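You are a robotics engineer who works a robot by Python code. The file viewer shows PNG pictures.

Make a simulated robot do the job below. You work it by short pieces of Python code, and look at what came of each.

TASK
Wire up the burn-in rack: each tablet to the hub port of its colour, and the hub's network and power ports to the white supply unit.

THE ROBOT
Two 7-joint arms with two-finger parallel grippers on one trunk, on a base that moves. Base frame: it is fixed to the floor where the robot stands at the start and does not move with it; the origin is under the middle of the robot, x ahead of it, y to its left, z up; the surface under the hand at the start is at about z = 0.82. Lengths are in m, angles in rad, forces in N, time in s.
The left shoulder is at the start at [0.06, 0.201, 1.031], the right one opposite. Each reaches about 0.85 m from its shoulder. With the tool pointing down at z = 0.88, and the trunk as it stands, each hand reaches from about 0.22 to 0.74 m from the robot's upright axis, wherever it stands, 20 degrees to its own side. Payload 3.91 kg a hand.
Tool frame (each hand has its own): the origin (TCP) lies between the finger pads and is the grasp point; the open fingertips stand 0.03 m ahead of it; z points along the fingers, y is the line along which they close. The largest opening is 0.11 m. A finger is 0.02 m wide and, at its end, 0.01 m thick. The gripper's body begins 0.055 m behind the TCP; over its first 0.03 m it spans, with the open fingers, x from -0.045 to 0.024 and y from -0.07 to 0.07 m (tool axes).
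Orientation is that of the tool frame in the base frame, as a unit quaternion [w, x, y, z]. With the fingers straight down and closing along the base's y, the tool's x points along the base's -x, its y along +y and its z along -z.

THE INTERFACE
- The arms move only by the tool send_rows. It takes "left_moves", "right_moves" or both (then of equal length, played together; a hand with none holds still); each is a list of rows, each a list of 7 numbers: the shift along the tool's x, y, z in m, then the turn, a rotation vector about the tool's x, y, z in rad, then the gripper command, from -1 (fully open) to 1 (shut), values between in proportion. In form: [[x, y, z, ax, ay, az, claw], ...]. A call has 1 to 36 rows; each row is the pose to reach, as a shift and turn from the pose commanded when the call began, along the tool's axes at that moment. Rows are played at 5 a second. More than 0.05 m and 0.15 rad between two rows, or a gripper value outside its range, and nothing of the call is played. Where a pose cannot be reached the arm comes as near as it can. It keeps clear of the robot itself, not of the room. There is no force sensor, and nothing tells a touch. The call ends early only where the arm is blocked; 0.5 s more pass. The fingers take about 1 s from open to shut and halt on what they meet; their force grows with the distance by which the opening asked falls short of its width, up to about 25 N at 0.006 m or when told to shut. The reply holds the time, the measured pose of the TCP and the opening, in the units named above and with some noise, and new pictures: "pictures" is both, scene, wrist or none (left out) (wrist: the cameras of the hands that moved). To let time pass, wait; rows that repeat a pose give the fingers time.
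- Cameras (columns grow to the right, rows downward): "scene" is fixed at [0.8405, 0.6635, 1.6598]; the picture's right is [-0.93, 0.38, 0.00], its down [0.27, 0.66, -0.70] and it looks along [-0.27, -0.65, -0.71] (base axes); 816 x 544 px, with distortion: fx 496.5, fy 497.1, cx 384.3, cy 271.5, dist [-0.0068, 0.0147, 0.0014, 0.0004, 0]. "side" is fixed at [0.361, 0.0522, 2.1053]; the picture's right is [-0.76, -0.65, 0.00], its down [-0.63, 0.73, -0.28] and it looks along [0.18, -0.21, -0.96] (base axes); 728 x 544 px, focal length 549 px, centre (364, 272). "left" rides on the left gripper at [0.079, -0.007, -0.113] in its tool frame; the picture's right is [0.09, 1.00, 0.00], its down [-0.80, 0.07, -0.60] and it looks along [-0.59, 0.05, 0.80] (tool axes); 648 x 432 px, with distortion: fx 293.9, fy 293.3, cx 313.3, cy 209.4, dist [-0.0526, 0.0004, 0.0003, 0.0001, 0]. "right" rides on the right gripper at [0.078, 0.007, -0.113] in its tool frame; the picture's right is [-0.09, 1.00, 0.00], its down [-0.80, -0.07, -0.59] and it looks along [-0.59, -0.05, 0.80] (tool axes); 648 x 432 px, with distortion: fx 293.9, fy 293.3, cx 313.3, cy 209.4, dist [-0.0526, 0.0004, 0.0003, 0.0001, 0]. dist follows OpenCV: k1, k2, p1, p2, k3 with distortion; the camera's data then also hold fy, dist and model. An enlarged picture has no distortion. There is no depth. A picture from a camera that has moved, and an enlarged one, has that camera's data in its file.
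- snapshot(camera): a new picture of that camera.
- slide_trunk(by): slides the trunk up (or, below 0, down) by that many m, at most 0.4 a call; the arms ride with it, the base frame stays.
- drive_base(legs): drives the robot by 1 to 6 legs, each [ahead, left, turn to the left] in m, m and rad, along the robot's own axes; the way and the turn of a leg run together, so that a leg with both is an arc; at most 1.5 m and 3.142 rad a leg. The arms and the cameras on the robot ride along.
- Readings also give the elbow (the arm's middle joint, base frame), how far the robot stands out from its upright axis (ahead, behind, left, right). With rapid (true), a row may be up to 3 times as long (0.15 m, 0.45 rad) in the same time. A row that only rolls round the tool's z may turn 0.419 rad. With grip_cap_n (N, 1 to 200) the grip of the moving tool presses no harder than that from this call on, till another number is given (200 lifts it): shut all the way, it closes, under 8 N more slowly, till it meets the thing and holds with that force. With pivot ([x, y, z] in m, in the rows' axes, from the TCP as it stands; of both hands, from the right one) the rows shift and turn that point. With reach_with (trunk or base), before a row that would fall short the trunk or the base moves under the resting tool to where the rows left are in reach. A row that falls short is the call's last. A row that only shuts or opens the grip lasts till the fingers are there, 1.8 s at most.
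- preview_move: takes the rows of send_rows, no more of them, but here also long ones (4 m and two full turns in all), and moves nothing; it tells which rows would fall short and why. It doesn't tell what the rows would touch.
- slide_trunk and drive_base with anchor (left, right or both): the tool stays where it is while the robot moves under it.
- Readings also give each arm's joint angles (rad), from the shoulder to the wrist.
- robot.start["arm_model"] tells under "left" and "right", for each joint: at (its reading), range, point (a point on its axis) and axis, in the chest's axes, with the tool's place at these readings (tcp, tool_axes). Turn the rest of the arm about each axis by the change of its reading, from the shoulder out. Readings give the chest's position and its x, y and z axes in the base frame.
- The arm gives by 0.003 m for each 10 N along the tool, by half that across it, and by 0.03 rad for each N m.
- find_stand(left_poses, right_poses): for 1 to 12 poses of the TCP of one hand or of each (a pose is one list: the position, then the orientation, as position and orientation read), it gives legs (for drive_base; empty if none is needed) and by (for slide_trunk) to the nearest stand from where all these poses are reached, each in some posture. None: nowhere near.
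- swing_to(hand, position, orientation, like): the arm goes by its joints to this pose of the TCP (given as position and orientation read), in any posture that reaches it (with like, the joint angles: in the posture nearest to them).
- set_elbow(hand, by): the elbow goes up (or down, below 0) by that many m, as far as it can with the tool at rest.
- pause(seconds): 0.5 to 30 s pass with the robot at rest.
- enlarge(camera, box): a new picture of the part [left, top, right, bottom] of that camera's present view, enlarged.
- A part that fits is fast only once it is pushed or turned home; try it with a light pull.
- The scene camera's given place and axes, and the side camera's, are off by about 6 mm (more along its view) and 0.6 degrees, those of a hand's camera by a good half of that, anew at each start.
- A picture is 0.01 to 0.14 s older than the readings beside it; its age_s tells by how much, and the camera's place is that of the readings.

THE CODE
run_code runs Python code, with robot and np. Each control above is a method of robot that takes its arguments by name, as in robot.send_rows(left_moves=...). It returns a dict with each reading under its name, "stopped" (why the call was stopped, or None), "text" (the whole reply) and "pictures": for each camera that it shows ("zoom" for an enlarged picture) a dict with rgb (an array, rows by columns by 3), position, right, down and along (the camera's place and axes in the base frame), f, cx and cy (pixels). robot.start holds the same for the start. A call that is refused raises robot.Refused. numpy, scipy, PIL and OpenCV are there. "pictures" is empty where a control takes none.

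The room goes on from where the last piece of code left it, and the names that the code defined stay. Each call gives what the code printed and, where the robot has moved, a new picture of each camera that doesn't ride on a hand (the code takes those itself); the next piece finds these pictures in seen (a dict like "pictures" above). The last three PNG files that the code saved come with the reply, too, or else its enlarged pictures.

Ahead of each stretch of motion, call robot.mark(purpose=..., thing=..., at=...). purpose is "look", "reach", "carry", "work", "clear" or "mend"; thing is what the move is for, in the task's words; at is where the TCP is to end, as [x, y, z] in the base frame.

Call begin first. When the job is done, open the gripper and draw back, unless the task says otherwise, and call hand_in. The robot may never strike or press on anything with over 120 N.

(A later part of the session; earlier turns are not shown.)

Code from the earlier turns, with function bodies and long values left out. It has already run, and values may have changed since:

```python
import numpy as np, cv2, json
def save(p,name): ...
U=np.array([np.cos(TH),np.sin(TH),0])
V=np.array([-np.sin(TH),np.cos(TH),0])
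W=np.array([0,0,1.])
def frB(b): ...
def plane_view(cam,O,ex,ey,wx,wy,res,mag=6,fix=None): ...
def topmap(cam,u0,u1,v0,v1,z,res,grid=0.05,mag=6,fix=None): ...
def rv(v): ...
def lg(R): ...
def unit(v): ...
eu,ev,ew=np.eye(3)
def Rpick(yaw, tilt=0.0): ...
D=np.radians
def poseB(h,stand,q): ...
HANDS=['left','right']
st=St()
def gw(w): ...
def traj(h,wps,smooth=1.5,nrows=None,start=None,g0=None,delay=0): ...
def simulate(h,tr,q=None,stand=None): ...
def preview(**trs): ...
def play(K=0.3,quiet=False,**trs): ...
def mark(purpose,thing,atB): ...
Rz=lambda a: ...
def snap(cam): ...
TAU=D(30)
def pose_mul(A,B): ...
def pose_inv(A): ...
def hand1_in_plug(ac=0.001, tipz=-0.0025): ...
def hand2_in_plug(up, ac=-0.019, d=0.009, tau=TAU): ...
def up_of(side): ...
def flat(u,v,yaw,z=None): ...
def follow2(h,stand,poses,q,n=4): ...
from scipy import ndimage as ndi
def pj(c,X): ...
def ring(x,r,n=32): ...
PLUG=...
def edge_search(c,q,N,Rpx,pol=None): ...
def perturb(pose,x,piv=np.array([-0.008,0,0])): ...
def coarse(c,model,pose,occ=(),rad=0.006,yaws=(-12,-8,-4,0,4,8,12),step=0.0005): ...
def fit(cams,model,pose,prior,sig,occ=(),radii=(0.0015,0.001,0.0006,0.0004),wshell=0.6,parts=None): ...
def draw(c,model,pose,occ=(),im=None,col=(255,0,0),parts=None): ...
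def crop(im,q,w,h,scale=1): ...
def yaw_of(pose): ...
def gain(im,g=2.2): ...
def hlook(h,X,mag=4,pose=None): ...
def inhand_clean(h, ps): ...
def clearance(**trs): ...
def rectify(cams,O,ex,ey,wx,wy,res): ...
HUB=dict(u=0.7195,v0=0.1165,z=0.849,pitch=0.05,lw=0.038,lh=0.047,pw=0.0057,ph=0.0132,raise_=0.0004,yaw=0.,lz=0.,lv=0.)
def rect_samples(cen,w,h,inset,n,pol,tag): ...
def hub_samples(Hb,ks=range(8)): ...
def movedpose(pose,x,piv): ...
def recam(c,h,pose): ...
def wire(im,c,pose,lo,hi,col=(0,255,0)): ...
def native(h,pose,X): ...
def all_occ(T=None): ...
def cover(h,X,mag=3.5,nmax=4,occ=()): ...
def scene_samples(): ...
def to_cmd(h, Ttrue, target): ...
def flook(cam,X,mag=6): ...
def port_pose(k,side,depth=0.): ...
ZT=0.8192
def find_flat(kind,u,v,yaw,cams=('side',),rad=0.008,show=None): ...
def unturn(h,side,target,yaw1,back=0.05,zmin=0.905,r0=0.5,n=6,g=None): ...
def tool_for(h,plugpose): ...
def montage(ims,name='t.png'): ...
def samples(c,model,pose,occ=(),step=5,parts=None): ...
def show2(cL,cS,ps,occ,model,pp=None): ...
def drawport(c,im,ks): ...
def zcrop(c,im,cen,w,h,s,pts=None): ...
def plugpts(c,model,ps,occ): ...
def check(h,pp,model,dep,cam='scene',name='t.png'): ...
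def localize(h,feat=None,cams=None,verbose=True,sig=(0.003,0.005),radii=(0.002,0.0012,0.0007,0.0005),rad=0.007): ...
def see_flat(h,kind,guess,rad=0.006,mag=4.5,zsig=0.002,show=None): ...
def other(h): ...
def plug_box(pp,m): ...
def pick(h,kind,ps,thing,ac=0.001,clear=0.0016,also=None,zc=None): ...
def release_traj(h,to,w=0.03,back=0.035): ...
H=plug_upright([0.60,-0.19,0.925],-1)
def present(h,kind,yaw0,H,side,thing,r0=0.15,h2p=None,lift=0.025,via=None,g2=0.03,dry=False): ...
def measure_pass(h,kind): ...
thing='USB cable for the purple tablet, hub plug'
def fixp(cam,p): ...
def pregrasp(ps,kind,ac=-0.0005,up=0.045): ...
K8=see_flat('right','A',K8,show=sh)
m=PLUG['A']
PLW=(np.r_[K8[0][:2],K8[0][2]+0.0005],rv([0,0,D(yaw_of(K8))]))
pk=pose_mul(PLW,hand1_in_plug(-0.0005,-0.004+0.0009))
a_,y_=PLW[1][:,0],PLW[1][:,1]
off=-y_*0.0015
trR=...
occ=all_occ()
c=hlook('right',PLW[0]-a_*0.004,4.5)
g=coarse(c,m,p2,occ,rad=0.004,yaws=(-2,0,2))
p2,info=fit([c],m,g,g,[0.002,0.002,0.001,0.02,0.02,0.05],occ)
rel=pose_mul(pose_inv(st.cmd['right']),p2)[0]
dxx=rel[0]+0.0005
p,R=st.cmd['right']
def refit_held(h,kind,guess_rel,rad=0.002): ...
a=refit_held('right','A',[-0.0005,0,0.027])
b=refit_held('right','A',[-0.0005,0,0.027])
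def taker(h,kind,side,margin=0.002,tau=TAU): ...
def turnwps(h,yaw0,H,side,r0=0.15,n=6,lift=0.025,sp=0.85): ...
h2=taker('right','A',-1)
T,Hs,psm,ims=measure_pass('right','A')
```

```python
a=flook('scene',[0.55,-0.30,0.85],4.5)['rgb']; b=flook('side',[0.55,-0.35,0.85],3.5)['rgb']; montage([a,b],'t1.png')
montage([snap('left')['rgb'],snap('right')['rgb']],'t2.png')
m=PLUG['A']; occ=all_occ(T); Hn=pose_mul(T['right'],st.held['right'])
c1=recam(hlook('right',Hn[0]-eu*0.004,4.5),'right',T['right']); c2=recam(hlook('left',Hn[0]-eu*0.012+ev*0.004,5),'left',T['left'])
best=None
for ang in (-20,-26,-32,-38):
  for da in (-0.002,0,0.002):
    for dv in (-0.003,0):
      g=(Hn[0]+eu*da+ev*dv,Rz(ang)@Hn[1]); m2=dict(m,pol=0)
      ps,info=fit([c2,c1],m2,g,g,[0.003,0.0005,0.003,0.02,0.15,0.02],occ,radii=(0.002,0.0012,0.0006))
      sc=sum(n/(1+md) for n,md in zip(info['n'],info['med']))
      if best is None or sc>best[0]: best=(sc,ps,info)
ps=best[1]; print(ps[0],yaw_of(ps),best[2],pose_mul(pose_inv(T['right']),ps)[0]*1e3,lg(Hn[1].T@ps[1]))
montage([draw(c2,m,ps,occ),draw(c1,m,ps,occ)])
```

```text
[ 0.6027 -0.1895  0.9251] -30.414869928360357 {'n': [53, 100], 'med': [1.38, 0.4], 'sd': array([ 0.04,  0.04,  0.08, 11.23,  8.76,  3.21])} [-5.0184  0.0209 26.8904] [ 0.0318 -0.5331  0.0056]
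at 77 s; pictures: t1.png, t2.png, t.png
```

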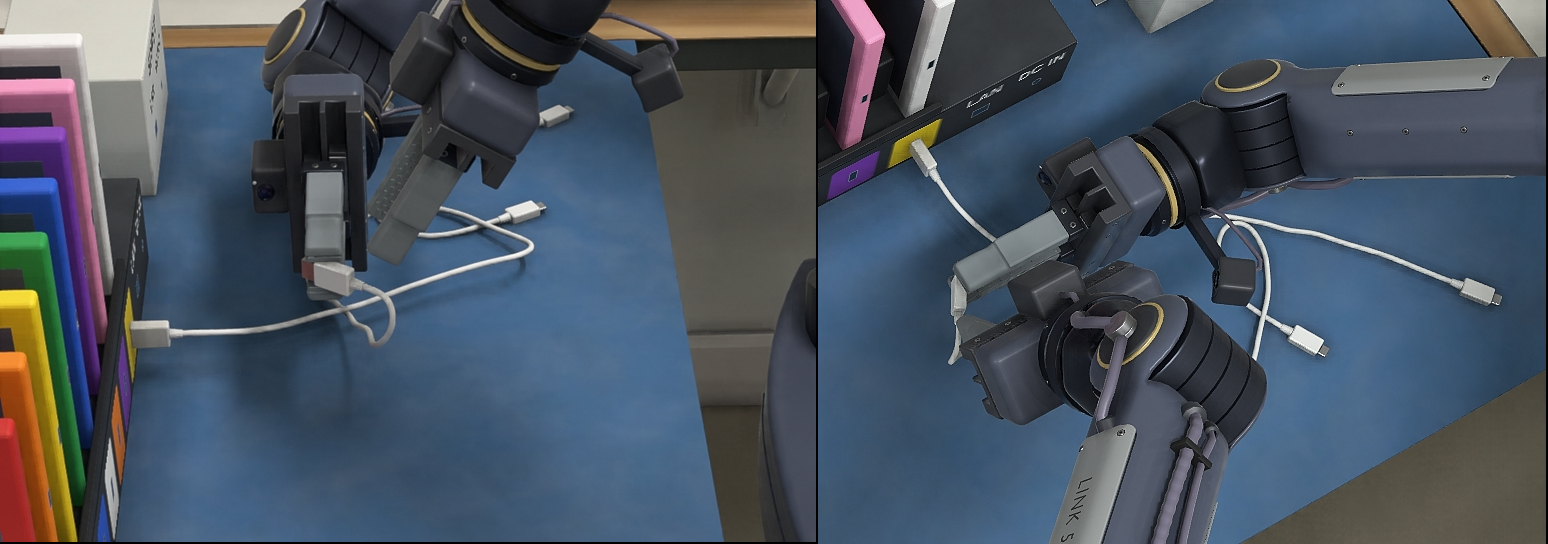

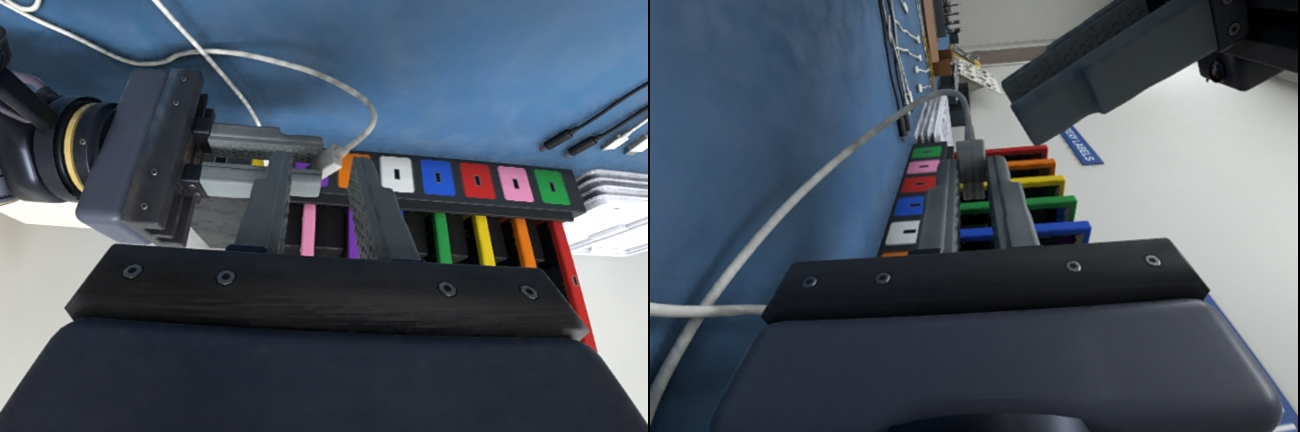

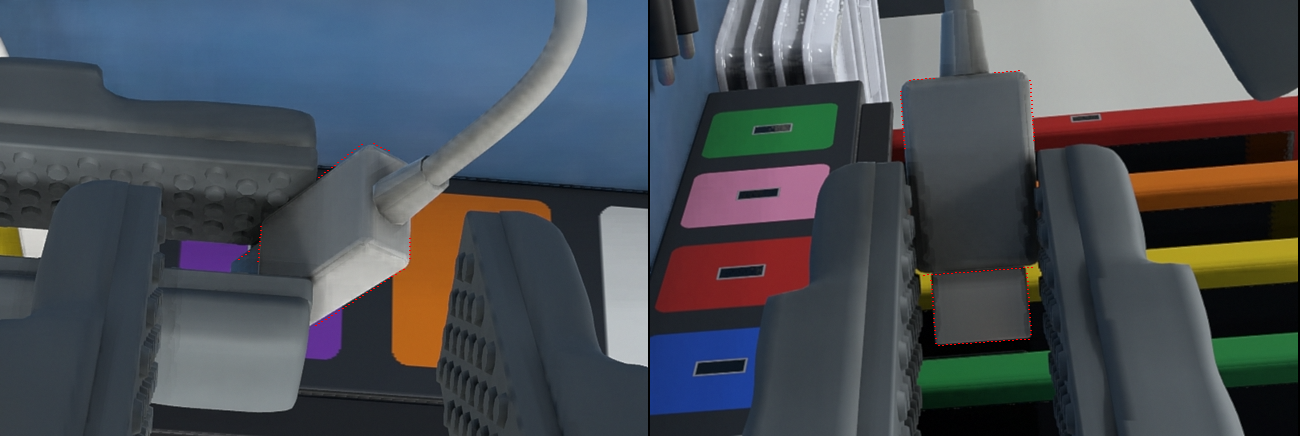

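```python
def taker_for(h,T1,ps,kind,side,margin=0.0018,tau=TAU):
    """taker's pose in the plug frame, clear of the picker's fingers"""
    m=PLUG[kind]; hw=m['w']/2; rel=pose_mul(pose_inv(ps),T1)
    e=np.array([[0.01,0,z] for z in np.linspace(0.0,0.03,31)])@rel[1].T+rel[0]; e=e[np.abs(e[:,2])<0.026]; ae=e[:,0].min()
    ac=ae-(0.01+margin-hw*np.sin(tau))/np.cos(tau); d=(ae-ac)*np.sin(tau)+hw*np.cos(tau)-margin
    print(' picker reaches back to %.1f mm; taker at %.1f, %.1f'%(ae*1e3,ac*1e3,d*1e3))
    return hand2_in_plug(up_of(side),ac,d,tau)
def square(ps,Rref):
    """keep the plug's yaw and pitch, take its roll from the picker's pads"""
    a=ps[1][:,0]; y=unit(Rref[:,1]-a*np.dot(a,Rref[:,1])); return (ps[0],np.stack([a,y,np.cross(a,y)],1))
def take(h,kind,T,ps,side,thing):
    o=other(h); m=PLUG[kind]; Hs=square(ps,pose_mul(T[h],st.held[h])[1]); h2=taker_for(h,T[h],Hs,kind,side)
    T2=to_cmd(o,T[o],pose_mul(Hs,h2)); w=[]
    if np.linalg.norm(lg(T2[1]@st.cmd[o][1].T))>0.1: w.append((T2[0]-T2[1][:,2]*0.036,T2[1],None,0.8))
    w+=[(T2[0]-T2[1][:,2]*0.022,T2[1],None,0.5),(T2[0],T2[1],None,0.3)]
    tr=traj(o,w,smooth=1); print(' ',simulate(o,tr),clearance(**{o:tr}))
    mark('carry',thing,T2[0]); play(K=0,**{o:tr})
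    a=hlook(o,Hs[0]-Hs[1][:,0]*0.01,5)['rgb']
    assert np.linalg.norm(st.meas[o][0]-st.cmd[o][0])<0.005
    p,R=st.cmd[o]; play(K=0,quiet=True,**{o:[(p,R,1.0)]}); print('  taker width',st.w[o])
    if abs(st.w[o]-m['t']+0.001)>0.0012: montage([a,hlook(o,Hs[0],5)['rgb']]); raise RuntimeError('odd width')
    p,R=st.cmd[h]; play(K=0,quiet=True,**{h:[(p,R,gw(0.03))]})
    T={k:localize(k) for k in HANDS}; occ=all_occ(T); pr=pose_mul(T[o],pose_inv(h2))
    c2=recam(hlook(o,pr[0]-pr[1][:,0]*0.006,6),o,T[o]); c1=recam(hlook(h,pr[0]-pr[1][:,0]*0.002,6),h,T[h]); c2['step']=2
    g=coarse(c1,dict(m,pol=-1),pr,occ,rad=0.002,yaws=(0,)) if False else pr
    p2,info=fit([c2,c1],dict(m,pol=0),g,pr,[0.002,0.002,0.0005,0.01,0.015,0.03],occ,radii=(0.002,0.0012,0.0007,0.0004),wshell=1.0)
    rel=pose_mul(pose_inv(T[o]),p2); nom=pose_inv(h2); dr=lg(nom[1].T@rel[1])
    print('  in taker',rel[0]*1e3,'nominal',nom[0]*1e3,'mrad',np.round(dr*1e3),info['n'],info['med'])
    st.held={o:(np.array([rel[0][0],0,rel[0][2]]),nom[1]@rv([0,0,0.5*dr[2]]))}
    return T,[crop(a,[324,216],400,432),crop(draw(c2,m,p2,occ),[324,216],300,432),crop(draw(c1,m,p2,occ),[324,216],500,432)]
T,ims=take('right','A',T,ps,-1,thing); montage(ims)
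```

```text
picker reaches back to -14.5 mm; taker at -23.5, 9.6
  {'rows': 9, 'err': np.float64(0.0), 'margin': np.float64(0.7), 'dq': np.float64(0.18), 'q': array([-0.46,  0.26,  0.08,  1.96, -0.51,  0.64,  0.29])} {'hands': (0.0, 8)}
t=79.2 left at [ 0.5745 -0.1746  0.9408] err mm [-0.5 -1.  -1.3] mrad [-1.2  1.7 -0.7] w 0.0300 q [-0.47  0.26  0.08  1.96 -0.51  0.63  0.3 ]
  taker width 0.0074
 loc left n 273 med 0.24 dx [-0.9 -0.7 -0.2 -2.3  3.3 -2.9] sd [0.29 0.24 0.33]
 loc right n 76 med 0.03 dx [-0.2  0.7 -0.5 -2.4  1.8  4.8] sd [1.44 1.72 0.87]
  in taker [-21.045   -0.4577  31.5113] nominal [-20.3701   0.      32.1292] mrad [  1. -10.   6.] [37, 127] [0.16, 0.25]
at 81 s; pictures: scene, side, t.png
```

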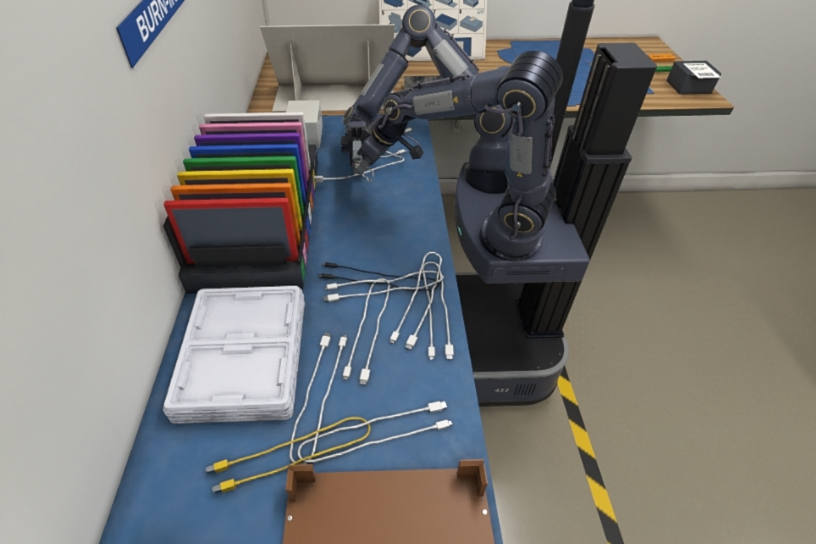

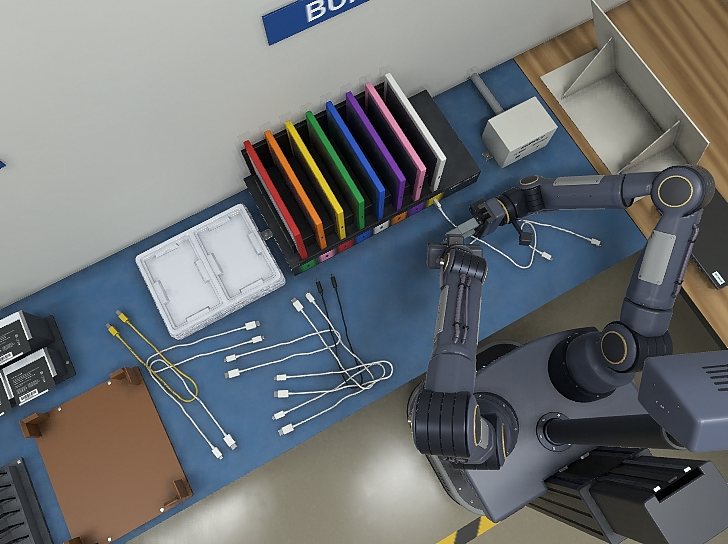

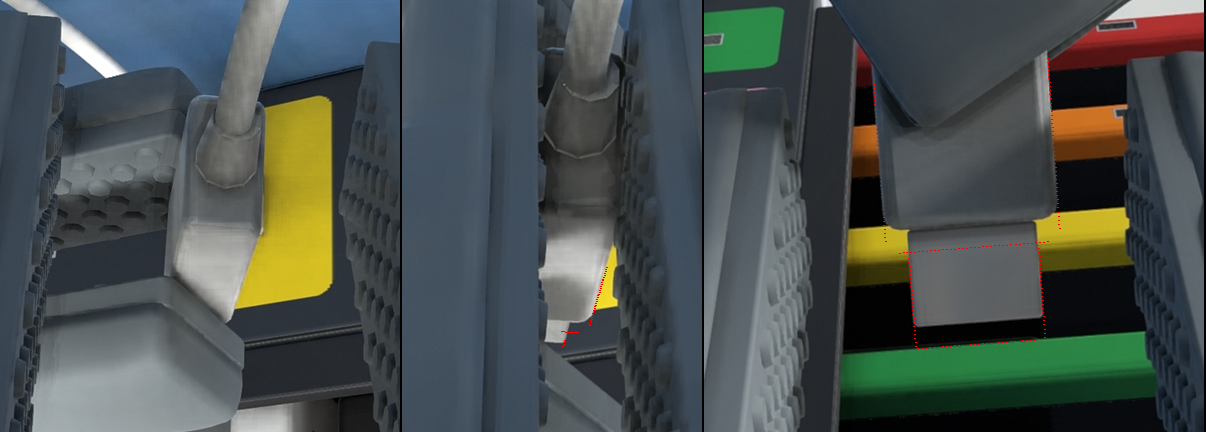

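```python
def score(cams,model,ps,occ):
    tot=0
    for c in cams:
        X,N,nm=samples(c,model,ps,occ)
        if not len(X): continue
        q=pj(c,X@ps[1].T+ps[0]); t,mg=edge_search(c,q,N,1.5,np.where(nm=='body',model.get('pol',-1),0)); v=np.minimum(1,mg/8)
        Nw=np.abs(N@unit((pj(c,ps[0]+ps[1][:,0]*1e-3)-pj(c,ps[0]))[0])); along=Nw>0.7
        tot+=(v[along].mean() if along.any() else 0)+(v[~along].mean() if (~along).any() else 0)
    return tot
def multifit(cams,model,prior,sig,occ,starts,**k):
    out=[]
    for d in starts:
        g=perturb(prior,np.r_[d,np.zeros(6-len(d))])
        ps,info=fit(cams,model,g,prior,sig,occ,**k); out.append((score(cams,model,ps,occ),ps,info))
    out.sort(key=lambda t:-t[0]); out[0][2]['score']=round(out[0][0],2); return out[0][1],out[0][2]
def measure_inhand(o,h,kind,T,nom):
    m=PLUG[kind]; occ=all_occ(T); pr=pose_mul(T[o],nom)
    c2=recam(hlook(o,pr[0]-pr[1][:,0]*0.006,6),o,T[o]); c1=recam(hlook(h,pr[0]-pr[1][:,0]*0.002,6),h,T[h]); c2['step']=2
    p2,info=multifit([c2,c1],m,pr,[0.003,0.002,0.0005,0.01,0.015,0.03],occ,[[a,0,0] for a in (-0.003,-0.0015,0,0.0015)],radii=(0.0012,0.0007,0.0004),wshell=1.0)
    rel=pose_mul(pose_inv(T[o]),p2); dr=lg(nom[1].T@rel[1])
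    print('  in taker',rel[0]*1e3,'nominal',nom[0]*1e3,'mrad',np.round(dr*1e3),info['n'],info['med'],info['score'])
    st.held={o:(np.array([rel[0][0],0,rel[0][2]]),nom[1]@rv([0,0,0.5*dr[2]]))}
    return [crop(draw(c2,m,p2,occ),[324,216],300,432),crop(draw(c1,m,p2,occ),[324,216],500,432)]
nom=pose_inv(hand2_in_plug(up_of(-1),-0.0235,0.0096))
montage(measure_inhand('left','right','A',T,nom))
```

```text
in taker [-19.2451  -0.4444  30.5198] nominal [-20.3516   0.      32.15  ] mrad [-7. -6.  6.] [47, 147] [0.17, 0.31] 3.29
at 81 s; pictures: t.png
```

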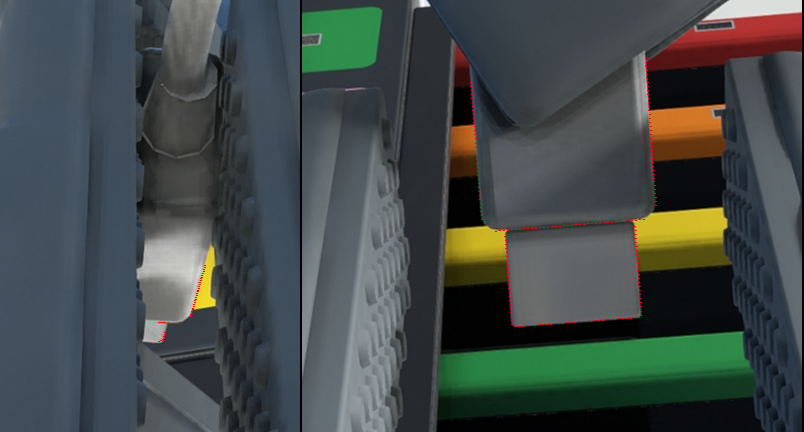

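```python
def take(h,kind,T,ps,side,thing,tau=TAU):
    o=other(h); m=PLUG[kind]; Hs=square(ps,pose_mul(T[h],st.held[h])[1]); h2=taker_for(h,T[h],Hs,kind,side,tau=tau)
    T2=to_cmd(o,T[o],pose_mul(Hs,h2)); w=[]
    if np.linalg.norm(lg(T2[1]@st.cmd[o][1].T))>0.1: w.append((T2[0]-T2[1][:,2]*0.036,T2[1],None,0.8))
    w+=[(T2[0]-T2[1][:,2]*0.022,T2[1],None,0.5),(T2[0],T2[1],None,0.3)]
    tr=traj(o,w,smooth=1); sm_=simulate(o,tr); assert sm_['err']<0.001,sm_
    mark('carry',thing,T2[0]); play(K=0,**{o:tr})
    a=hlook(o,Hs[0]-Hs[1][:,0]*0.01,5)['rgb']
    assert np.linalg.norm(st.meas[o][0]-st.cmd[o][0])<0.005
    p,R=st.cmd[o]; play(K=0,quiet=True,**{o:[(p,R,1.0)]}); print('  taker width',st.w[o])
    if abs(st.w[o]-m['t']+0.001)>0.0012: montage([a,hlook(o,Hs[0],5)['rgb']]); raise RuntimeError('odd width')
    p,R=st.cmd[h]; play(K=0,quiet=True,**{h:[(p,R,gw(0.03))]})
    T={h:T[h],o:localize(o)}
    return T,[crop(a,[324,216],400,432)]+measure_inhand(o,h,kind,T,pose_inv(h2))
def aim(h,pp,kind,cam='scene',show=None,face=True):
    """plug's pose before or in a port, from the holding hand's camera and a fixed one"""
    model=PLUG[kind]; T=localize(h); pr=pose_mul(T,st.held[h]); occ=all_occ({**st.cmd,h:T})+[(pp,[0,-0.05,-0.05],[0.05,0.05,0.05])]
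    cH=recam(hlook(h,pr[0],6),h,T); cS=flook(cam,pr[0]); cH['step']=2; cS['step']=2.5
    ps,info=multifit([cH,cS],model,pr,[0.0015,0.001,0.0005,0.005,0.008,0.015],occ,[[a,0,0] for a in (-0.0015,0,0.0015)],radii=(0.001,0.0007,0.0005,0.0004),wshell=1.0)
    e0=pose_mul(pose_inv(pp),pr); e=pose_mul(pose_inv(pp),ps); tp=e[0]+e[1][:,0]*model['sl']
    print(' plug by hand mm',np.round(e0[0]*1e3,2),'by fit',np.round(e[0]*1e3,2),'tip',np.round(tp*1e3,2),'mrad',np.round(lg(e[1])*1e3),info['n'],info['med'],info['score'])
    if show is not None:
        Xp=scene_samples()[0]; Xp=Xp[np.linalg.norm(Xp-pp[0],axis=1)<0.012]
        show+=[zcrop(cH,cH['rgb'],pj(cH,ps[0]+pp[1][:,0]*0.008)[0],130,160,2.5,[(Xp,(0,255,0)),(plugpts(cH,model,ps,occ),(255,0,0))]),zcrop(cS,cS['rgb'],pj(cS,ps[0])[0],100,100,4,[(plugpts(cS,model,ps,occ),(255,0,0))])]
    return T,ps,e,tp,e0
def to_port(h,T,pp,kind,thing,also=None,delay=3,gap=0.008):
    tgt=(pp[0]-pp[1][:,0]*(PLUG[kind]['sl']+gap),pp[1]); A=to_cmd(h,T,tool_for(h,tgt))
    trs={h:traj(h,[(A[0]+[-0.03,0,0.012],A[1],None,0.6),(A[0],A[1],None,0.35)],delay=delay)}
    if also: trs[other(h)]=also
    cl=clearance(**trs); print(' ',{k:simulate(k,t) for k,t in trs.items()},cl)
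    assert all(v[0]>0.003 or (k=='hands' and v[1]<2) for k,v in cl.items())
    pv=preview(**trs); assert 'every row' in pv,pv
    mark('carry',thing,A[0]); play(K=0,**trs)
pp=port_pose(6,-1)
Rdc=Rpick(0,D(15))
p,R=st.cmd['right']
trR=traj('right',[(p-R[:,2]*0.06,R,None,0.8),(np.array([0.57,-0.35,0.97]),rv([D(45),0,0])@Rdc),(np.array([0.55,-0.37,0.96]),Rdc,gw(0.024))])
to_port('left',T['left'],pp,'A',thing,also=trR)
sh=[]; TL,ps,e,tp,e0=aim('left',pp,'A',show=sh); montage(sh)
```

```text
{'left': {'rows': 14, 'err': np.float64(0.0), 'margin': np.float64(0.7), 'dq': np.float64(0.13), 'q': array([-0.65,  0.66, -0.2 ,  1.7 , -0.78,  0.6 ,  1.04])}, 'right': {'rows': 16, 'err': np.float64(0.0), 'margin': np.float64(0.73), 'dq': np.float64(0.19), 'q': array([-0.08,  0.13,  0.32,  1.9 , -0.53,  1.06,  0.61])}} {'hands': (0.0076, 0), 'l:table': (0.0169, 15), 'l:hub': (0.0179, 15)}
t=85.1 left at [ 0.6729 -0.1862  0.8685] err mm [-0.7 -0.1  1.2] mrad [ 0.9 -0.2 -6.4] w 0.0073 q [-0.66  0.66 -0.21  1.71 -0.77  0.6   1.03]
t=85.1 right at [ 0.5508 -0.3696  0.9601] err mm [0.8 0.4 0.1] mrad [ 3.1  3.3 -3.1] w 0.0239 q [-0.09  0.13  0.32  1.9  -0.53  1.06  0.61]
 loc left n 180 med 0.25 dx [-0.6  0.6  0.8 -1.2  2.6 -7.1] sd [0.09 0.04 0.13]
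 plug by hand mm [-16.48   1.3   -1.67] by fit [-16.28   1.12  -1.43] tip [-7.28  1.21 -1.37] mrad [ 2. -7. 10.] [48, 48] [0.24, 0.67] 3.56
at 85 s; pictures: scene, side, t.png
```

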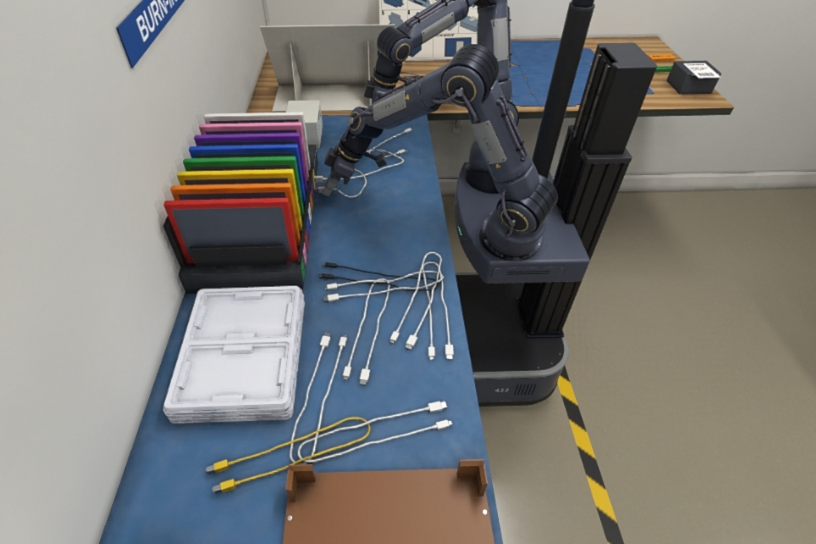

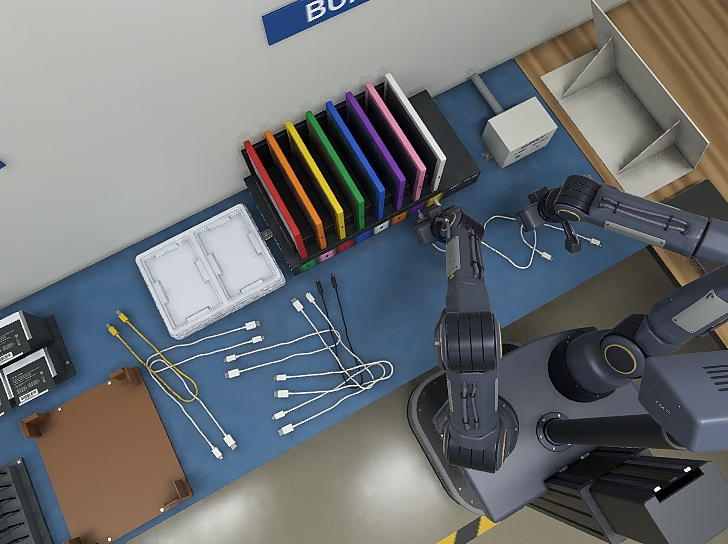

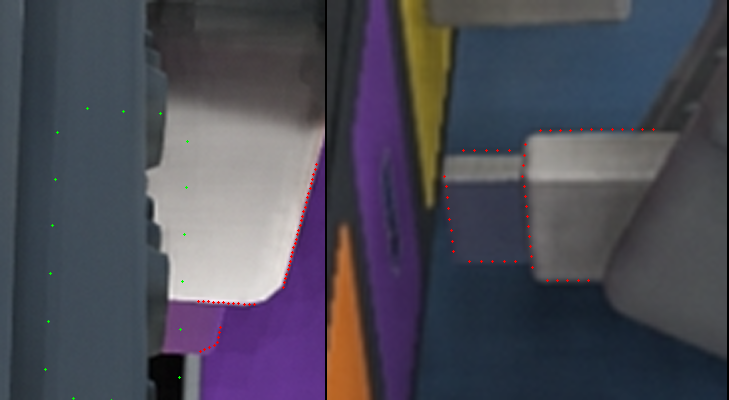

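```python
def close_in(h,pp,kind,tp,e,thing,gap=0.002,cam='scene',tol=0.00035,show=None):
    """move the tip onto the port's axis, just short of the face; returns the last measure"""
    for it in range(3):
        p,R=st.cmd[h]; g=gap if it==0 else max(0.0006,-tp[0]-0.0007)
        d=pp[1]@np.array([-g-tp[0],-tp[1],-tp[2]]); rot=lg(e[1]); rot=np.where(np.abs(rot)>0.02,rot,0)*(it==0)
        dR=rv(-pp[1]@rot); tw=pp[0]+pp[1]@tp; p1=tw+d+dR@(p-tw)
        mark('work',thing,p+pp[1][:,0]*(-tp[0]+PLUG[kind]['sl']))
        play(K=0,quiet=True,**{h:traj(h,[(p1,dR@R,None,0.1)],smooth=0.6)})
        sh=[]; T,ps,e,tp,e0=aim(h,pp,kind,cam,show=sh)
        if max(abs(tp[1]),abs(tp[2]))<tol: break
    if show is not None: show+=sh
    return T,ps,e,tp
def push_home(h,pp,kind,e,thing,over=0.0043,pull=0.0012,cam='scene',show=None):
    p,R=st.cmd[h]; ax=pp[1][:,0]; mark('work',thing,p-ax*e[0][0])
    play(K=0,quiet=True,**{h:traj(h,[(p+ax*(-e[0][0]+over),R,None,0.08)],smooth=0.6)})
    T=localize(h); a0=pose_mul(pose_inv(pp),pose_mul(T,st.held[h]))[0]; print(' pushed: by hand',np.round(a0*1e3,2))
    if a0[0]<-0.0015:
        T,ps,e,tp,e0=aim(h,pp,kind,cam,show=show); return False
    p,R=st.cmd[h]; play(K=0,quiet=True,**{h:traj(h,[(p-ax*(over+pull),R,None,0.1)],smooth=0.5)})
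    T,ps,e,tp,e0=aim(h,pp,kind,cam,show=show)
    return e[0][0]>-0.001
def keep_fit(h,T,ps):
    rel=pose_mul(pose_inv(T),ps); st.held[h]=(rel[0],st.held[h][1])
keep_fit('left',TL,ps); sh=[]
TL,ps,e,tp=close_in('left',pp,'A',tp,e,thing,show=sh)
if max(abs(tp[1]),abs(tp[2]))<0.00045: print('seated',push_home('left',pp,'A',e,thing,show=sh))
montage(sh)
```

```text
loc left n 190 med 0.25 dx [-0.8 -0.  -0.1 -1.   3.2 -7.1] sd [0.09 0.04 0.12]
 plug by hand mm [-11.15  -1.02   0.59] by fit [-11.4   -0.93   0.59] tip [-2.4  -0.89  0.63] mrad [ 2. -5.  5.] [39, 43] [0.24, 0.74] 3.38
 loc left n 192 med 0.24 dx [-0.6  0.3 -0.6 -1.2  2.9 -7. ] sd [0.09 0.04 0.11]
 plug by hand mm [-10.32  -0.6   -0.38] by fit [-10.64  -0.5   -0.36] tip [-1.64 -0.46 -0.3 ] mrad [ 2. -7.  5.] [39, 45] [0.2, 0.74] 3.15
 loc left n 193 med 0.25 dx [-1.4  0.4 -1.1 -1.3  3.  -7. ] sd [0.09 0.04 0.11]
 plug by hand mm [-10.36  -0.7   -0.19] by fit [-10.49  -0.68  -0.21] tip [-1.49 -0.62 -0.16] mrad [ 2. -5.  7.] [39, 46] [0.2, 0.61] 3.43
at 87 s; pictures: scene, side, t.png
```

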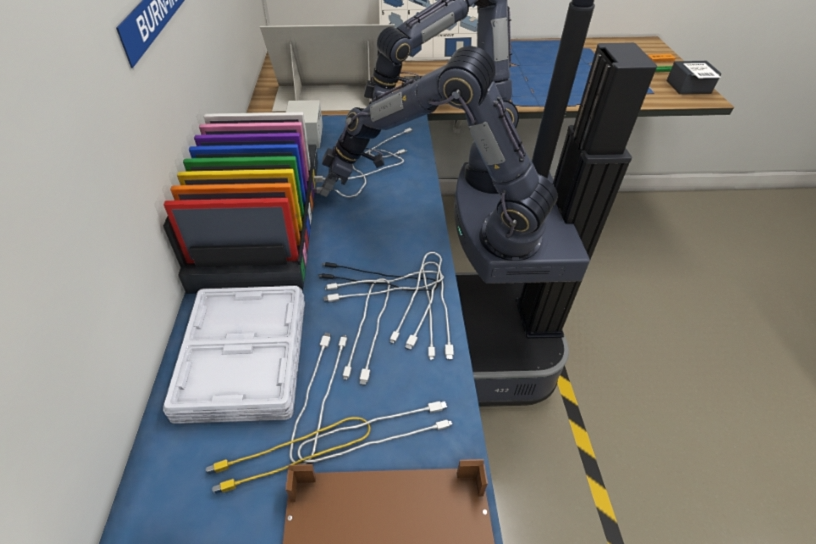

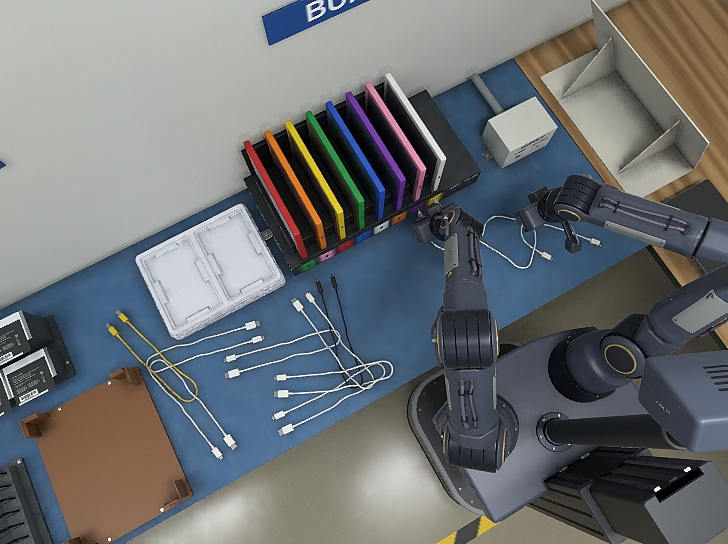

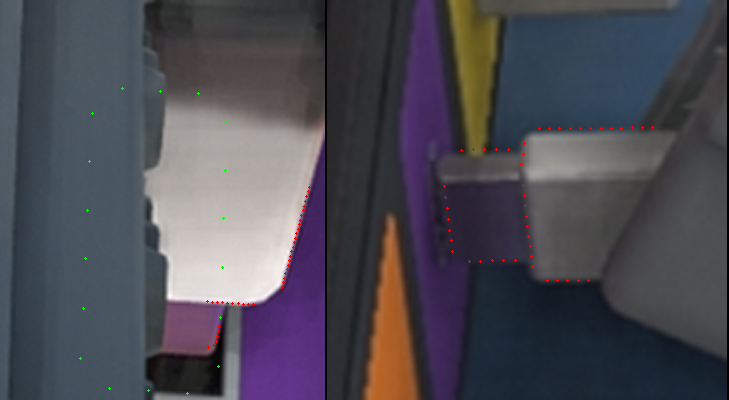

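```python
p,R=st.cmd['left']; ax=pp[1][:,0]
play(K=0,quiet=True,left=traj('left',[(p+ax*0.0055+ew*0.0004,R,None,0.06)],smooth=0.6))
sh=[]; TL,ps,e,tp,e0=aim('left',pp,'A',show=sh)
if tp[0]>0.0015: print('seated',push_home('left',pp,'A',e,thing,over=0.0025,pull=0.003,show=sh))
montage(sh)
```

```text
loc left n 203 med 0.24 dx [-3.5  0.2 -0.5 -1.   9.4 -4.8] sd [0.08 0.04 0.07]
 plug by hand mm [-6.97  0.24 -0.05] by fit [-7.2   0.28 -0.08] tip [ 1.8   0.26 -0.05] mrad [ 2. -3. -2.] [35, 37] [0.06, 0.74] 3.69
 loc left n 197 med 0.24 dx [-6.5  0.1 -0.5 -0.1 13.2 -3.7] sd [0.08 0.04 0.06]
 pushed: by hand [-0.23  0.16  0.05]
 loc left n 193 med 0.27 dx [-0.9  0.2 -0.7 -1.7  5.5 -6.8] sd [0.08 0.04 0.06]
 plug by hand mm [-0.19  0.06  0.06] by fit [-0.19 -0.43 -0.14] tip [ 8.81 -0.45 -0.09] mrad [ 0. -5. -2.] [22, 18] [0.13, 0.26] 2.01
seated True
at 90 s; pictures: scene, side, t.png
```

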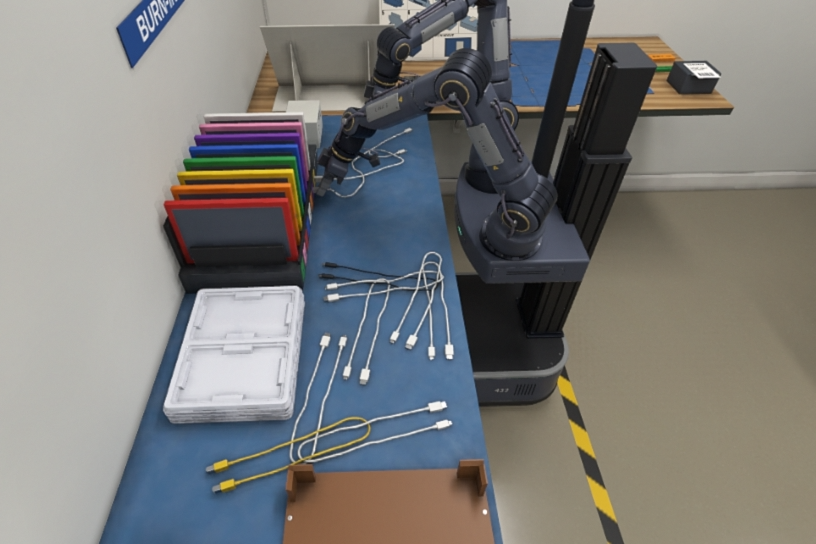

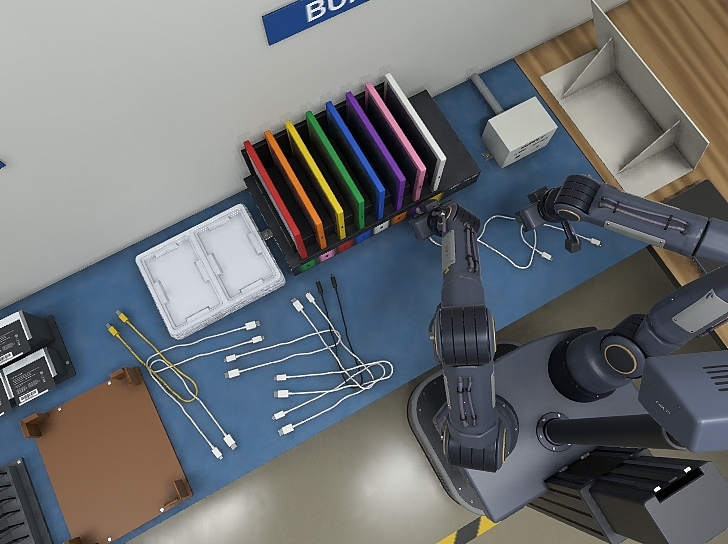

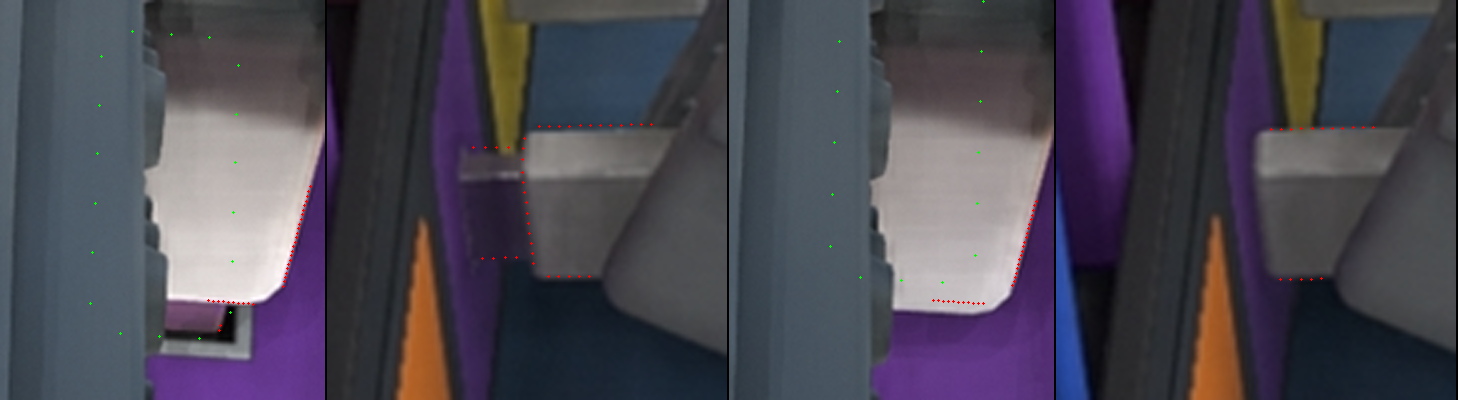

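```python
st.plugged.append(plug_box(pp,PLUG['A']))
a=plane_view('side',frB([0.665,0.095,ZT+0.0045]),-V,-U,0.075,0.06,0.00015,fix=fixp); b=plane_view('scene',frB([0.665,0.095,ZT+0.0045]),-V,-U,0.075,0.06,0.00015,fix=fixp)
montage([gain(a,1.6),gain(b,1.6)])
```

```text
at 90 s; pictures: t.png
```

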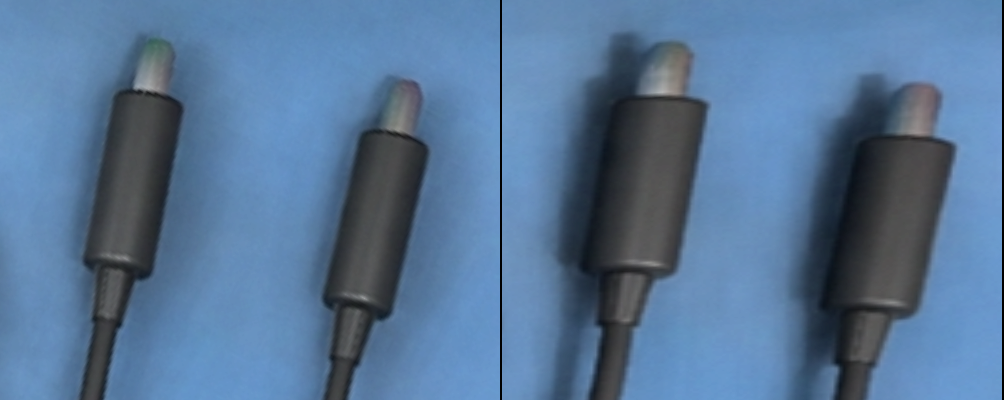

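```python
TL=localize('left'); TR=localize('right')
EL=[recam(hlook('left',[0.722,v,0.85],5),'left',TL) for v in (-0.29,-0.335)]
ER=[recam(hlook('right',[0.722,v,0.86],4),'right',TR) for v in (-0.31,-0.51)]
uf=lambda v: HUB['u']-HUB['yaw']*(v+0.06)
a=rectify(EL,[uf(-0.31)-0.00037,-0.31,0.85],-ev,-ew,0.12,0.08,0.0002); b=rectify(ER[:1],[uf(-0.31)-0.00037,-0.31,0.85],-ev,-ew,0.12,0.08,0.0002)
c_=rectify(ER[1:],[uf(-0.51),-0.51,0.865],-ev,-ew,0.16,0.12,0.0002)
d_=plane_view('side',frB([uf(-0.51),-0.51,0.865]),-V,-W,0.16,0.12,0.0002,fix=fixp)
montage([gain(a,1.5),gain(b,1.5)],'t1.png'); montage([c_,d_],'t2.png')
```

```text
loc left n 193 med 0.25 dx [-0.9  0.2 -0.7 -1.8  5.6 -6.9] sd [0.08 0.04 0.06]
 loc right n 74 med 0.23 dx [ 1.6  1.3 -0.6  5.   3.2 -0.6] sd [1.15 0.2  1.13]
at 90 s; pictures: t1.png, t2.png
```

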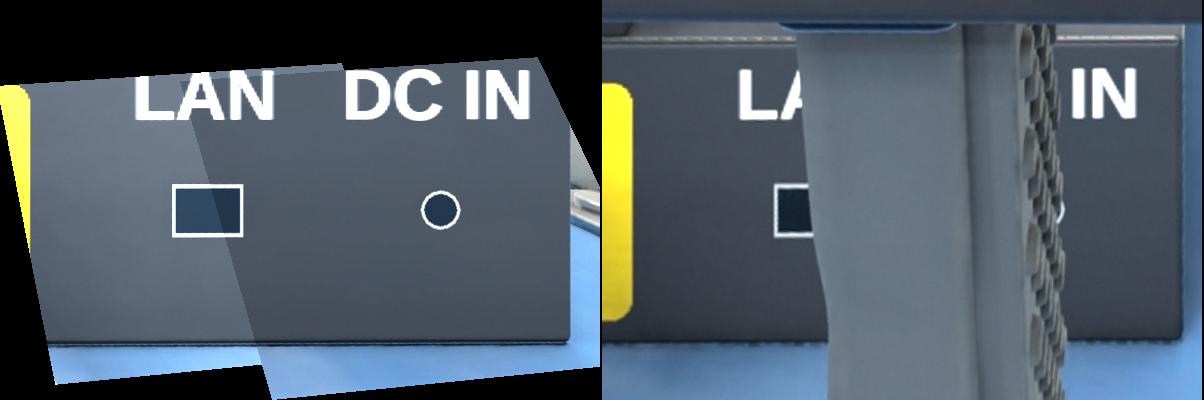

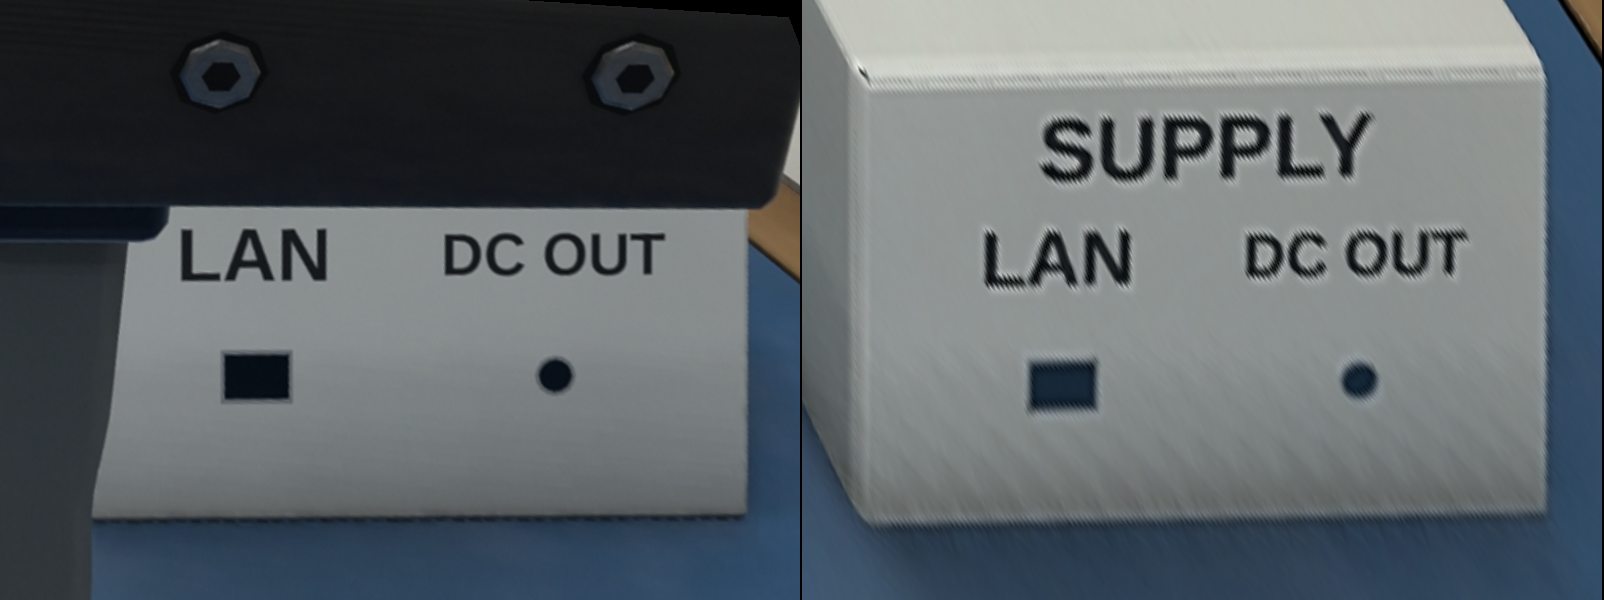

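```python
def auto_feats(im,O,wx,wy,res,box,du=0.,nmax=120):
    g=ndi.gaussian_filter(im.astype(np.float32).mean(2),1.5); gy,gx=np.gradient(g); mg=np.hypot(gx,gy)
    e=cv2.Canny(np.clip(g,0,255).astype(np.uint8),30,70)>0; m=np.zeros_like(e); m[box[1]:box[3],box[0]:box[2]]=True
    ys,xs=np.where(e&m); J=[ndi.gaussian_filter(a_,2.5) for a_ in (gx*gx,gx*gy,gy*gy)]
    coh=np.hypot(J[0]-J[2],2*J[1])/(J[0]+J[2]+1e-6); k=coh[ys,xs]>0.9; ys,xs=ys[k],xs[k]
    i=np.linspace(0,len(xs)-1,min(nmax,len(xs))).astype(int); ys,xs=ys[i],xs[i]
    n=np.stack([gx[ys,xs],gy[ys,xs]],1); n/=np.linalg.norm(n,axis=1)[:,None]; ts=np.arange(-1.5,1.51,0.1)
    pr=ndi.map_coordinates(mg,[ys[:,None]+n[:,1:2]*ts,xs[:,None]+n[:,0:1]*ts],order=3); t=ts[pr.argmax(1)]
    x,y=xs+n[:,0]*t,ys+n[:,1]*t
    X=np.array(O)+(-wx/2+x*res)[:,None]*(-ev)+(-wy/2+y*res)[:,None]*(-ew); X[:,0]+=du
    return X,n[:,0:1]*(-ev)+n[:,1:2]*(-ew),np.ones(len(X),int),['text']*len(X)
def ring_samples(cen,r,n=20):
    t=np.arange(n)*2*np.pi/n; O=np.stack([0*t,np.cos(t),np.sin(t)],1); return np.array(cen)+O*r,O,np.ones(n,int),['port']*n
PORT={'hubLAN':np.array([uf(-0.2915),-0.2915,0.8479]),'hubDC':np.array([uf(-0.3381),-0.3381,0.8480]),'supLAN':np.array([uf(-0.51),-0.4814,0.8498]),'supDC':np.array([uf(-0.51),-0.5411,0.8499])}
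ra=np.array([-0.00037,0,0])
EXTRA={'hub':[auto_feats(a,[uf(-0.31)-0.00037,-0.31,0.85],0.12,0.08,0.0002,(130,80,540,128)),rect_samples(PORT['hubLAN']+ra,0.0128,0.0093,0.0012,(6,5),1,'port'),ring_samples(PORT['hubDC']+ra,0.0033)],
       'sup':[auto_feats(c_,[uf(-0.51),-0.51,0.865],0.16,0.12,0.0002,(170,220,680,290),nmax=160),rect_samples(PORT['supLAN'],0.0128,0.0093,0.0012,(6,5),1,'port'),ring_samples(PORT['supDC'],0.0033)]}
def cat(fs): return np.vstack([f[0] for f in fs]),np.vstack([f[1] for f in fs]),np.concatenate([f[2] for f in fs]),np.concatenate([f[3] for f in fs])
def scene_samples(): return cat([hub_samples(HUB)]+EXTRA['hub'])
TL2=localize('left'); print((TL2[0]-TL[0])*1e3)
def make_dc():
    body=np.vstack([ring(-0.026,0.0042),ring(-0.0252,0.005),ring(-0.0008,0.005),ring(0,0.0042)]); shell=np.vstack([ring(0,0.00275),ring(0.0075,0.00275),ring(0.009,0.0016)])
    return dict(L=0.026,w=0.010,t=0.010,sl=0.009,sw=0.0055,st=0.0055,pol=1,minlen=3,parts=[('body',body),('shell',shell)],boxes={'body':([-0.026,-0.0042,-0.0042],[0,0.0042,0.0042]),'shell':([0,-0.0027,-0.0027],[0.009,0.0027,0.0027]),'relief':([-0.044,-0.003,-0.003],[-0.026,0.003,0.003])})
PLUG['D']=make_dc(); sh=[]
D1=find_flat('D',0.674,0.0734,-11,rad=0.003,show=sh); D2=find_flat('D',0.680,0.1102,-10,rad=0.003,show=sh); montage(sh)
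def tilted_in_plug(kind,tilt,ac,clear=0.0009):
    """tool in the flat plug's frame: fingers lean toward the tip by tilt, lowest corner clear of the bench, centre line through the axis at ac"""
    R=Rpick(0,tilt); d=(PLUG[kind]['t']/2-clear-0.0095*np.sin(tilt))/np.cos(tilt); return (np.array([ac,0,0])+(d-0.03)*R[:,2],R)
hd=tilted_in_plug('D',D(15),-0.0105); print(hd[0])
dcport=(PORT['hubDC'],rv([0,0,HUB['yaw']]))
for stand in [(0.15,-0.15,0,0.93),(0.15,-0.12,0,0.93)]:
    print(stand)
    print(' R',follow2('right',stand,[poseB('right',stand,st.q['right']),pose_mul(D1,hd)],st.q['right'])[1])
    print(' R',follow2('right',stand,[poseB('right',stand,st.q['right']),pose_mul(flat(0.66,-0.54,0),hd)],st.q['right'])[1])
    print(' L',follow2('left',stand,[poseB('left',stand,st.q['left']),pose_mul(D2,hd),pose_mul(dcport,hd)],st.q['left'])[1])
save(topmap('side',0.36,0.74,-0.66,-0.1,ZT+0.004,0.0007,fix=fixp,mag=3),'m.png')
```

```text
loc left n 422 med 0.25 dx [-1.   0.2 -0.7 -1.9  6.4 -7. ] sd [0.03 0.03 0.03]
[0.0157 0.0214 0.0356]
 found D [0.6731 0.0733 0.8242] yaw -13.6 [28] [0.77]
 found D [0.6788 0.1104 0.8242] yaw -10.9 [28] [0.74]
[-0.0178  0.      0.0273]
(0.15, -0.15, 0, 0.93)
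 R err 0.000 marg 0.65 j6min 1.07 travel 1.5 elbz 1.09 q [-0.7  1.3  0.3  0.8 -0.8  1.4  1.3]
 R err 0.000 marg 0.75 j6min 0.77 travel 0.8 elbz 1.21 q [ 0.4  0.4  0.1  1.7 -0.4  0.8 -0.2]
 L err 0.000 marg 0.70 j6min 0.61 travel 2.5 elbz 1.11 q [-0.7  1.2  0.1  0.7 -0.5  1.3  0.9]
(0.15, -0.12, 0, 0.93)
 R err 0.000 marg 0.71 j6min 1.07 travel 1.3 elbz 1.11 q [-0.7  1.2  0.3  0.9 -0.8  1.3  1.3]
 R err 0.000 marg 0.75 j6min 0.80 travel 0.9 elbz 1.20 q [ 0.5  0.4  0.1  1.6 -0.3  0.8 -0.3]
 L err 0.000 marg 0.50 j6min 0.62 travel 2.5 elbz 1.08 q [-0.8  1.3  0.1  0.5 -0.5  1.4  0.9]
at 90 s; pictures: t.png, m.png
```

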